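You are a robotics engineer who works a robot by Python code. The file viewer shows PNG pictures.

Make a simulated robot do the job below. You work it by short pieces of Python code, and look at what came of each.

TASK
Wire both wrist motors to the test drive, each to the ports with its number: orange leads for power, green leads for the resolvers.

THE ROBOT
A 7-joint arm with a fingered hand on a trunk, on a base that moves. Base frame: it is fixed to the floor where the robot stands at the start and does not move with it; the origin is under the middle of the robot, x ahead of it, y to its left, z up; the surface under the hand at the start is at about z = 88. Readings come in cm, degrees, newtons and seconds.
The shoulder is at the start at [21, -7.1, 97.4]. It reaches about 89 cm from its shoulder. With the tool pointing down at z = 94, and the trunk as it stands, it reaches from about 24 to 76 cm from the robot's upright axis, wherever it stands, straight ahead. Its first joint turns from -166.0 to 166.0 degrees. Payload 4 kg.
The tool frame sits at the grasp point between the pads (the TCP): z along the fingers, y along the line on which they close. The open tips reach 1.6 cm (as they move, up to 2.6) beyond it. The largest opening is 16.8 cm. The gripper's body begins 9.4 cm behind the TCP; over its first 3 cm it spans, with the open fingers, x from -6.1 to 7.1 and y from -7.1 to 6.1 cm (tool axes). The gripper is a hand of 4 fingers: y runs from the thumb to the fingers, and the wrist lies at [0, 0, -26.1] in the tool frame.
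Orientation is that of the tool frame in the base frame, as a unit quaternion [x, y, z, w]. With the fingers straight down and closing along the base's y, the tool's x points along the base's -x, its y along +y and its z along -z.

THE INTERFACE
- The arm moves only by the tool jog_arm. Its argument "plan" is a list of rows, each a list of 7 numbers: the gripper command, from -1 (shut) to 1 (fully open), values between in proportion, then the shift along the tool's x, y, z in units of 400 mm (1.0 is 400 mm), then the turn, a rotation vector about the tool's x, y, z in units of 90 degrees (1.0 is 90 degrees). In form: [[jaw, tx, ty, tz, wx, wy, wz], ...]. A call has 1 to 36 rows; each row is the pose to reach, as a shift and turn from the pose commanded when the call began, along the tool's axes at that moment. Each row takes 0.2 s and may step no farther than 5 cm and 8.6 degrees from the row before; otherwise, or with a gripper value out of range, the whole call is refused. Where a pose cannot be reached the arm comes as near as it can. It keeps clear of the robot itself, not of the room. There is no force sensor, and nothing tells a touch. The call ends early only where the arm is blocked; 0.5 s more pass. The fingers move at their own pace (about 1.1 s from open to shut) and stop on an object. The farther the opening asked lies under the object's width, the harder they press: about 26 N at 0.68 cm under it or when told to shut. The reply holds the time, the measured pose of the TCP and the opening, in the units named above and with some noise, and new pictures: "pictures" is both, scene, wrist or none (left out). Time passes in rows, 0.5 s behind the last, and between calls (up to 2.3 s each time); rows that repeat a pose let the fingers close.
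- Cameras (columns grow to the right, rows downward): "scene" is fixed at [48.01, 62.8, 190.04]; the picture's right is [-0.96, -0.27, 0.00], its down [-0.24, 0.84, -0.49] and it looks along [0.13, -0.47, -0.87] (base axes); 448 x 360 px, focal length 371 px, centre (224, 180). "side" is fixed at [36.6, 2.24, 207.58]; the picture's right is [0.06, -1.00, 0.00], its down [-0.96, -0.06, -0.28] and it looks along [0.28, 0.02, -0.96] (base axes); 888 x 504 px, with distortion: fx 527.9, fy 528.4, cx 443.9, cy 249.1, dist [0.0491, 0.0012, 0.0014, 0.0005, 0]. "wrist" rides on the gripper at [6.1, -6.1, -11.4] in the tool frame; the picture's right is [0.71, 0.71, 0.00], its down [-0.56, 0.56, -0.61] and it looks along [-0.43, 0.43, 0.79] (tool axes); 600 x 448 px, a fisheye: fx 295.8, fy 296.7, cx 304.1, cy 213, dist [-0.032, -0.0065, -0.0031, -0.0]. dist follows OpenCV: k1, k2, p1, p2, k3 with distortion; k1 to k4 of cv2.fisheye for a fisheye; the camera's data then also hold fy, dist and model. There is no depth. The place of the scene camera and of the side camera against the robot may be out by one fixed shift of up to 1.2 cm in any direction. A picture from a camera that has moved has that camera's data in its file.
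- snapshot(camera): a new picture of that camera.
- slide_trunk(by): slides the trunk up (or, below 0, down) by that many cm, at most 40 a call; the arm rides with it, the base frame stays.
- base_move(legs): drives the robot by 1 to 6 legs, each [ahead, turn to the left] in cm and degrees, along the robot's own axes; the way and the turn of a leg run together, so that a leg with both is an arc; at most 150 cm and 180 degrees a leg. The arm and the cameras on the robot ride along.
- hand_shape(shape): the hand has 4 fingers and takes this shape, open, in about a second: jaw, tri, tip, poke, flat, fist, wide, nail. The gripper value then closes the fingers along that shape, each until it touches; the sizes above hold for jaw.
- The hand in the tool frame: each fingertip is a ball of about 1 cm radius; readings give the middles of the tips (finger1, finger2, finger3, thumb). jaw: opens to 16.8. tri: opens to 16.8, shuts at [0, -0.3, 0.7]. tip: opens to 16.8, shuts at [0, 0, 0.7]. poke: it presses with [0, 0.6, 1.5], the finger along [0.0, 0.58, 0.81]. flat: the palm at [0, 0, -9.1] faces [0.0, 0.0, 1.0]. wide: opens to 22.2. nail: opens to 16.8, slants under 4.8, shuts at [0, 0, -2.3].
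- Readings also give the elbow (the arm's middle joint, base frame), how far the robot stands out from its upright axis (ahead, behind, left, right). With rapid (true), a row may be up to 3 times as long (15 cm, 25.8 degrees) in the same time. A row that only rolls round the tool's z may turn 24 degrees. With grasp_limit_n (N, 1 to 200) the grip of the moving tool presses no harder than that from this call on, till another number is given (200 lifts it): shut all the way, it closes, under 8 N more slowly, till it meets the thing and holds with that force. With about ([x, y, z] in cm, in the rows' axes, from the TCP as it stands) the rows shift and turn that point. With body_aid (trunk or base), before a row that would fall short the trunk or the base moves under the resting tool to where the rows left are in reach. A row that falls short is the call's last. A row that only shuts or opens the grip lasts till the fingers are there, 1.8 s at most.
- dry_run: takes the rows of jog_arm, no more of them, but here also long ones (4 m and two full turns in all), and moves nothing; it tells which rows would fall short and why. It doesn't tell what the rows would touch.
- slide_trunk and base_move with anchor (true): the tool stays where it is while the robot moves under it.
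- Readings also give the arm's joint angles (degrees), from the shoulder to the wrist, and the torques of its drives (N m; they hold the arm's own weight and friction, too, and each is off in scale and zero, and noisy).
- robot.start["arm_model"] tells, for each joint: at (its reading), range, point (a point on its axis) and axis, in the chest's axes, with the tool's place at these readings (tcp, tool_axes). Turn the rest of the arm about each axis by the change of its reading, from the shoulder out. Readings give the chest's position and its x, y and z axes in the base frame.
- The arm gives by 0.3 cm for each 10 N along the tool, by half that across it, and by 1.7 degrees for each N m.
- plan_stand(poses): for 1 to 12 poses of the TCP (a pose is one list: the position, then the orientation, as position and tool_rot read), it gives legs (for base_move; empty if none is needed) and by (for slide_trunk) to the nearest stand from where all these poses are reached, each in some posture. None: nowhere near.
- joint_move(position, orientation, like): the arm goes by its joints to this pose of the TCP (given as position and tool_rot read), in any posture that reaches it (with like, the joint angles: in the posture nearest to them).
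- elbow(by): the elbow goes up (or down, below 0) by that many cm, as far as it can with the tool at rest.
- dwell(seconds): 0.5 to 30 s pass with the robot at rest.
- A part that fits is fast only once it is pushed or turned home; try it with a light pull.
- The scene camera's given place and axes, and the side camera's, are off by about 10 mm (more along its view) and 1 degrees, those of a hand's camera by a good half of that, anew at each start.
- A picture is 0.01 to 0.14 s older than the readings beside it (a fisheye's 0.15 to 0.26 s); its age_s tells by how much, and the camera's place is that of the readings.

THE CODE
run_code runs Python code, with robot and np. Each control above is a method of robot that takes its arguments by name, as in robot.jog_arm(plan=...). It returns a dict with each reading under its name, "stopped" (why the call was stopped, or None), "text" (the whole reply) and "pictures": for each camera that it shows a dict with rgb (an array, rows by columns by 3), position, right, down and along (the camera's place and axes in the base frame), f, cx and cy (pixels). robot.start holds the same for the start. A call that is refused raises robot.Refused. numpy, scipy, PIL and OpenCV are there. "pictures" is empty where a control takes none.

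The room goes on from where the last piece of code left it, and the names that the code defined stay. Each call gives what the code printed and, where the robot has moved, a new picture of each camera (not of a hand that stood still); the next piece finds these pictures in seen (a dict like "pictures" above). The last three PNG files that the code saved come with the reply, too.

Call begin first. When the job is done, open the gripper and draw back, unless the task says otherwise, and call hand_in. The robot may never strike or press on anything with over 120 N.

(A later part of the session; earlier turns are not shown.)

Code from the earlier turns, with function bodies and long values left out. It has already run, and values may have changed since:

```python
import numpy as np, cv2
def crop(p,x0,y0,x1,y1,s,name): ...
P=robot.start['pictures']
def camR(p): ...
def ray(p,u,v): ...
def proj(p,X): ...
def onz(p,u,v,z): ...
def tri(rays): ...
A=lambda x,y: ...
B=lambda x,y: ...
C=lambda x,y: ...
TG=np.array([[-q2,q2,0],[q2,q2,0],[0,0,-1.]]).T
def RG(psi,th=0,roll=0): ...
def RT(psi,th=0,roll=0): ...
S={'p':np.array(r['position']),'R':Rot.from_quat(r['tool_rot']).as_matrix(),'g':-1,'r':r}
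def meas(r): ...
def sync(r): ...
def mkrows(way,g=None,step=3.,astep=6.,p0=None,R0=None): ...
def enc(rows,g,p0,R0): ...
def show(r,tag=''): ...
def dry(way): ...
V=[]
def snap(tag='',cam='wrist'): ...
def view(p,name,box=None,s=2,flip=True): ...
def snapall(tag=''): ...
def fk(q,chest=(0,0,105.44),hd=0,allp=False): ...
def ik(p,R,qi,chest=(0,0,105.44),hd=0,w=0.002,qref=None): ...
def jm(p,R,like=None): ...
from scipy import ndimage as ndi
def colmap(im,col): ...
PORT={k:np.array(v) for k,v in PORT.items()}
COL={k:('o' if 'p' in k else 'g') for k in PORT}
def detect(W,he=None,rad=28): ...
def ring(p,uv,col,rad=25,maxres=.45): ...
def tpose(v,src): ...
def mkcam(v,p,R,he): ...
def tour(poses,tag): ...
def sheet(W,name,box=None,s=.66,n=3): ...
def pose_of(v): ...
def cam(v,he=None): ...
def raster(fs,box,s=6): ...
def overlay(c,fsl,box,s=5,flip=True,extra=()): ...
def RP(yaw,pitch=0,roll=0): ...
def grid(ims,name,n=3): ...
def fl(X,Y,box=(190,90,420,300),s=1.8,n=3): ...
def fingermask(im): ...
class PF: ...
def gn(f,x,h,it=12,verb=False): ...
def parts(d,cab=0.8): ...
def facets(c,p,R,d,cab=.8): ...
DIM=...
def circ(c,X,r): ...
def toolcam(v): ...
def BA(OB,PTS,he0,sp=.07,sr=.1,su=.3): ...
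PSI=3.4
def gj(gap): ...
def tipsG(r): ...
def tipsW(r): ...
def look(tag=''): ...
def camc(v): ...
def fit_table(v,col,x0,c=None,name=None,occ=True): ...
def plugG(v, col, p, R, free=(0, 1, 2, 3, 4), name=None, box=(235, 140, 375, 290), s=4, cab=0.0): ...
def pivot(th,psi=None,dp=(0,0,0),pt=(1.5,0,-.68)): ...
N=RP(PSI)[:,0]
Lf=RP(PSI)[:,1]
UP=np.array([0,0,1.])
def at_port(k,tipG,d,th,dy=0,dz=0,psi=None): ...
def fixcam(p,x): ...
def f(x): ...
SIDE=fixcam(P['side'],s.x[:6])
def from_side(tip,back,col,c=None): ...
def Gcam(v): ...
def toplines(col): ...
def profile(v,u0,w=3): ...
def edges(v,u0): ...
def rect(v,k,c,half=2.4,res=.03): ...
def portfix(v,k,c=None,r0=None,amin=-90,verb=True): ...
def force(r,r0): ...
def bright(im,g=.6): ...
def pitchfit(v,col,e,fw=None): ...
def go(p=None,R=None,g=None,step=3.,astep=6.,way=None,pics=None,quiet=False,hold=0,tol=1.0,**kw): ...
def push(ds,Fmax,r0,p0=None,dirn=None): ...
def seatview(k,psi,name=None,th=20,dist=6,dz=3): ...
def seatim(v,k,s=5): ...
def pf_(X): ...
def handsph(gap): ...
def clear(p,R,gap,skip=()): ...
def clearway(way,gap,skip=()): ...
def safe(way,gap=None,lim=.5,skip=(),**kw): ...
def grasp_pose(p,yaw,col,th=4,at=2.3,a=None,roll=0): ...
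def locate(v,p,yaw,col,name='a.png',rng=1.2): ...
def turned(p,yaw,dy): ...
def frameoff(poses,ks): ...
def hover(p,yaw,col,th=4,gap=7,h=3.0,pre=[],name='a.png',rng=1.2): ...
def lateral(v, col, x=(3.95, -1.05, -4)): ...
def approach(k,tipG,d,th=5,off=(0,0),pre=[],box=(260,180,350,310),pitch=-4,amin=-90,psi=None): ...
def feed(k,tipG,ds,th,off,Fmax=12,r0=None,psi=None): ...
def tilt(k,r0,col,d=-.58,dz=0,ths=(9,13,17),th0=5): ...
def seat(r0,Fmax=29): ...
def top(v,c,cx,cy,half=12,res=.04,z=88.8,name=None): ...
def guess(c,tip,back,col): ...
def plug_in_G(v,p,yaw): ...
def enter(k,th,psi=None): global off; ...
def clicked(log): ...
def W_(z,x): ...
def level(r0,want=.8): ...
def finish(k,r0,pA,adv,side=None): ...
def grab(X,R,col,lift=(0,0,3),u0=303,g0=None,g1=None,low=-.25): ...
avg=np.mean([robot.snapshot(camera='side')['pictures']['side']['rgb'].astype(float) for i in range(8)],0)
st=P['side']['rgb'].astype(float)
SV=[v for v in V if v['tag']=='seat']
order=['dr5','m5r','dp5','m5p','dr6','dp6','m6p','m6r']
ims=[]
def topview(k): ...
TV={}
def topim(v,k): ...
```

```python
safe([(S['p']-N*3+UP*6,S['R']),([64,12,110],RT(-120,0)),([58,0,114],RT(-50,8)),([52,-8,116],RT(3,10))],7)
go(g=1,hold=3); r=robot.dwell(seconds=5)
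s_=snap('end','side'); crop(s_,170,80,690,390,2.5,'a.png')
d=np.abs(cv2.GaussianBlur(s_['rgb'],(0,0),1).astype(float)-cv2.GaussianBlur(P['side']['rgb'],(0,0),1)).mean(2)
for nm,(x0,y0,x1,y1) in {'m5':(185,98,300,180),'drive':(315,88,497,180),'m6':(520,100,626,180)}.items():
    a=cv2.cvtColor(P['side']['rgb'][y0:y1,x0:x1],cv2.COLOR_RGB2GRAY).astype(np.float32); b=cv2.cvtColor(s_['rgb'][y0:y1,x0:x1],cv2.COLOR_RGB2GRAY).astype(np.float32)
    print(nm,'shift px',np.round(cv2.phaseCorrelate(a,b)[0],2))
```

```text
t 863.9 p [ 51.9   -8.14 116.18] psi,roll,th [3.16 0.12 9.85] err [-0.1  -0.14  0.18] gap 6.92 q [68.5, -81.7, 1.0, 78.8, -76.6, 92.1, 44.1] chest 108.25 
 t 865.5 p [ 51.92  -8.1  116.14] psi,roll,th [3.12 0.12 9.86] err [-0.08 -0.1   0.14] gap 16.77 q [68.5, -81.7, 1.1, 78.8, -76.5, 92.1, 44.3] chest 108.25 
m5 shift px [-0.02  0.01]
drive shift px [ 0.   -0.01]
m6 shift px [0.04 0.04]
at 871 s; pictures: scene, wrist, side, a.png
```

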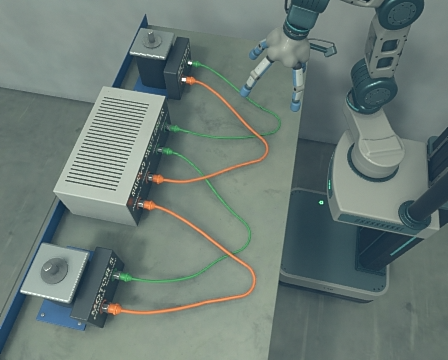

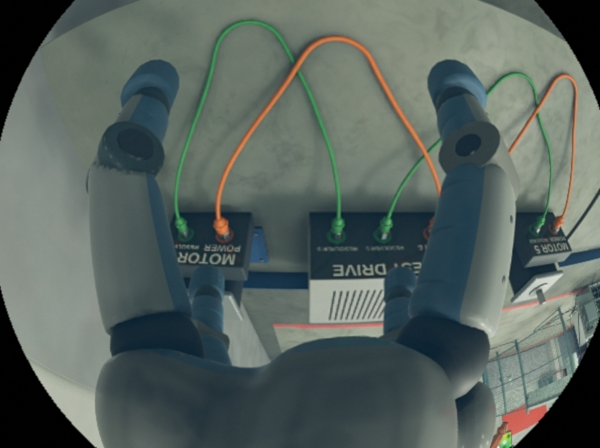

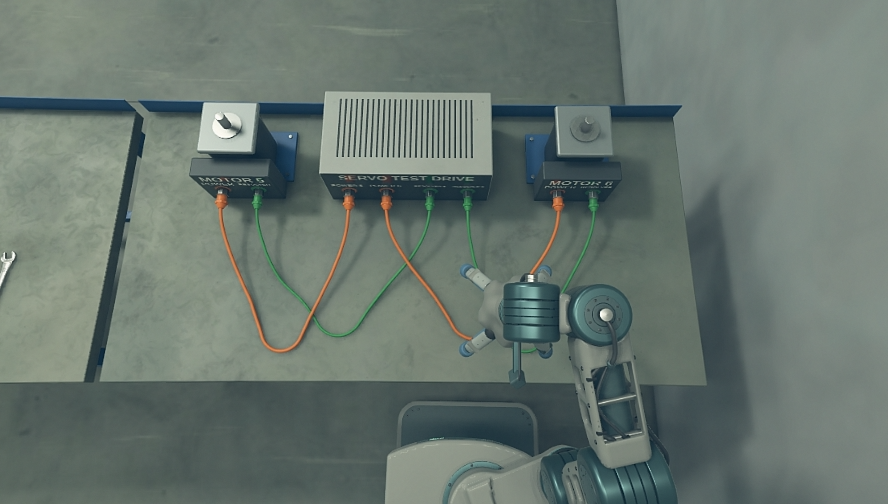

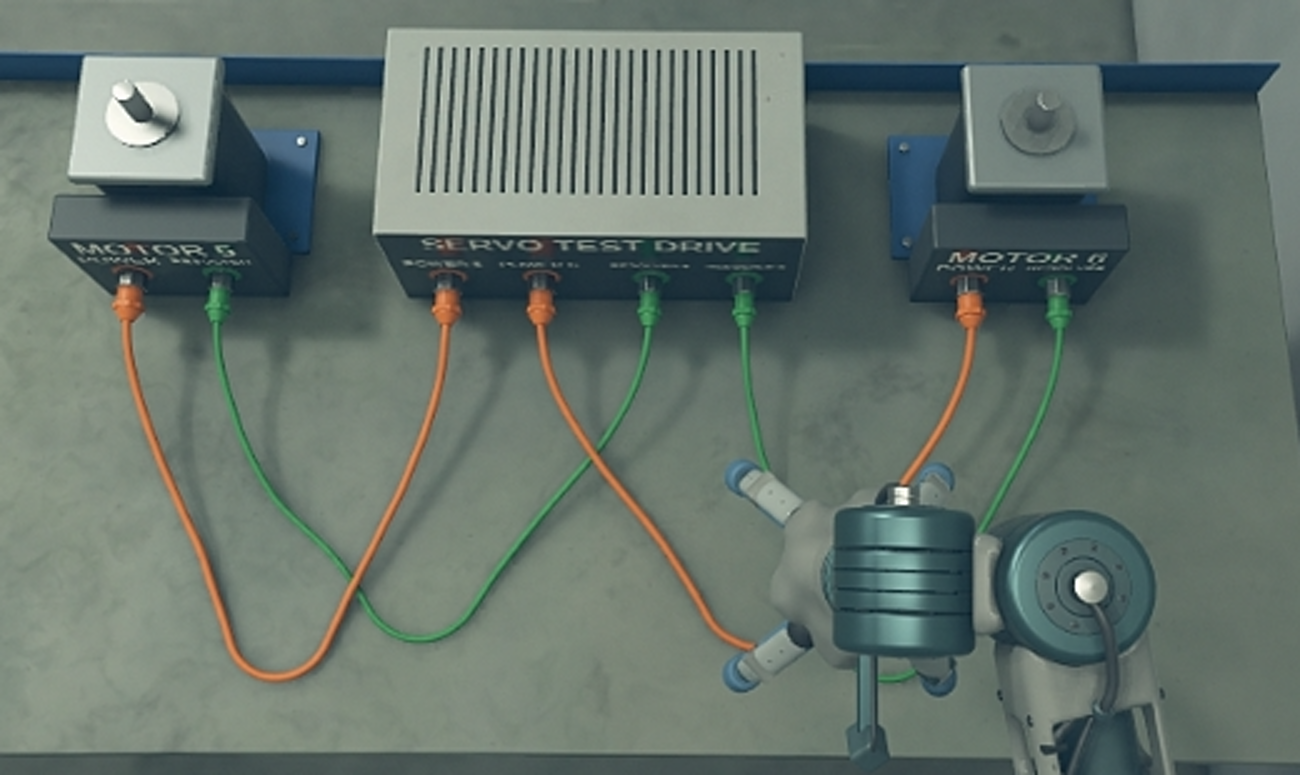

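Request:
hand_in()

```text
Handed in.
```

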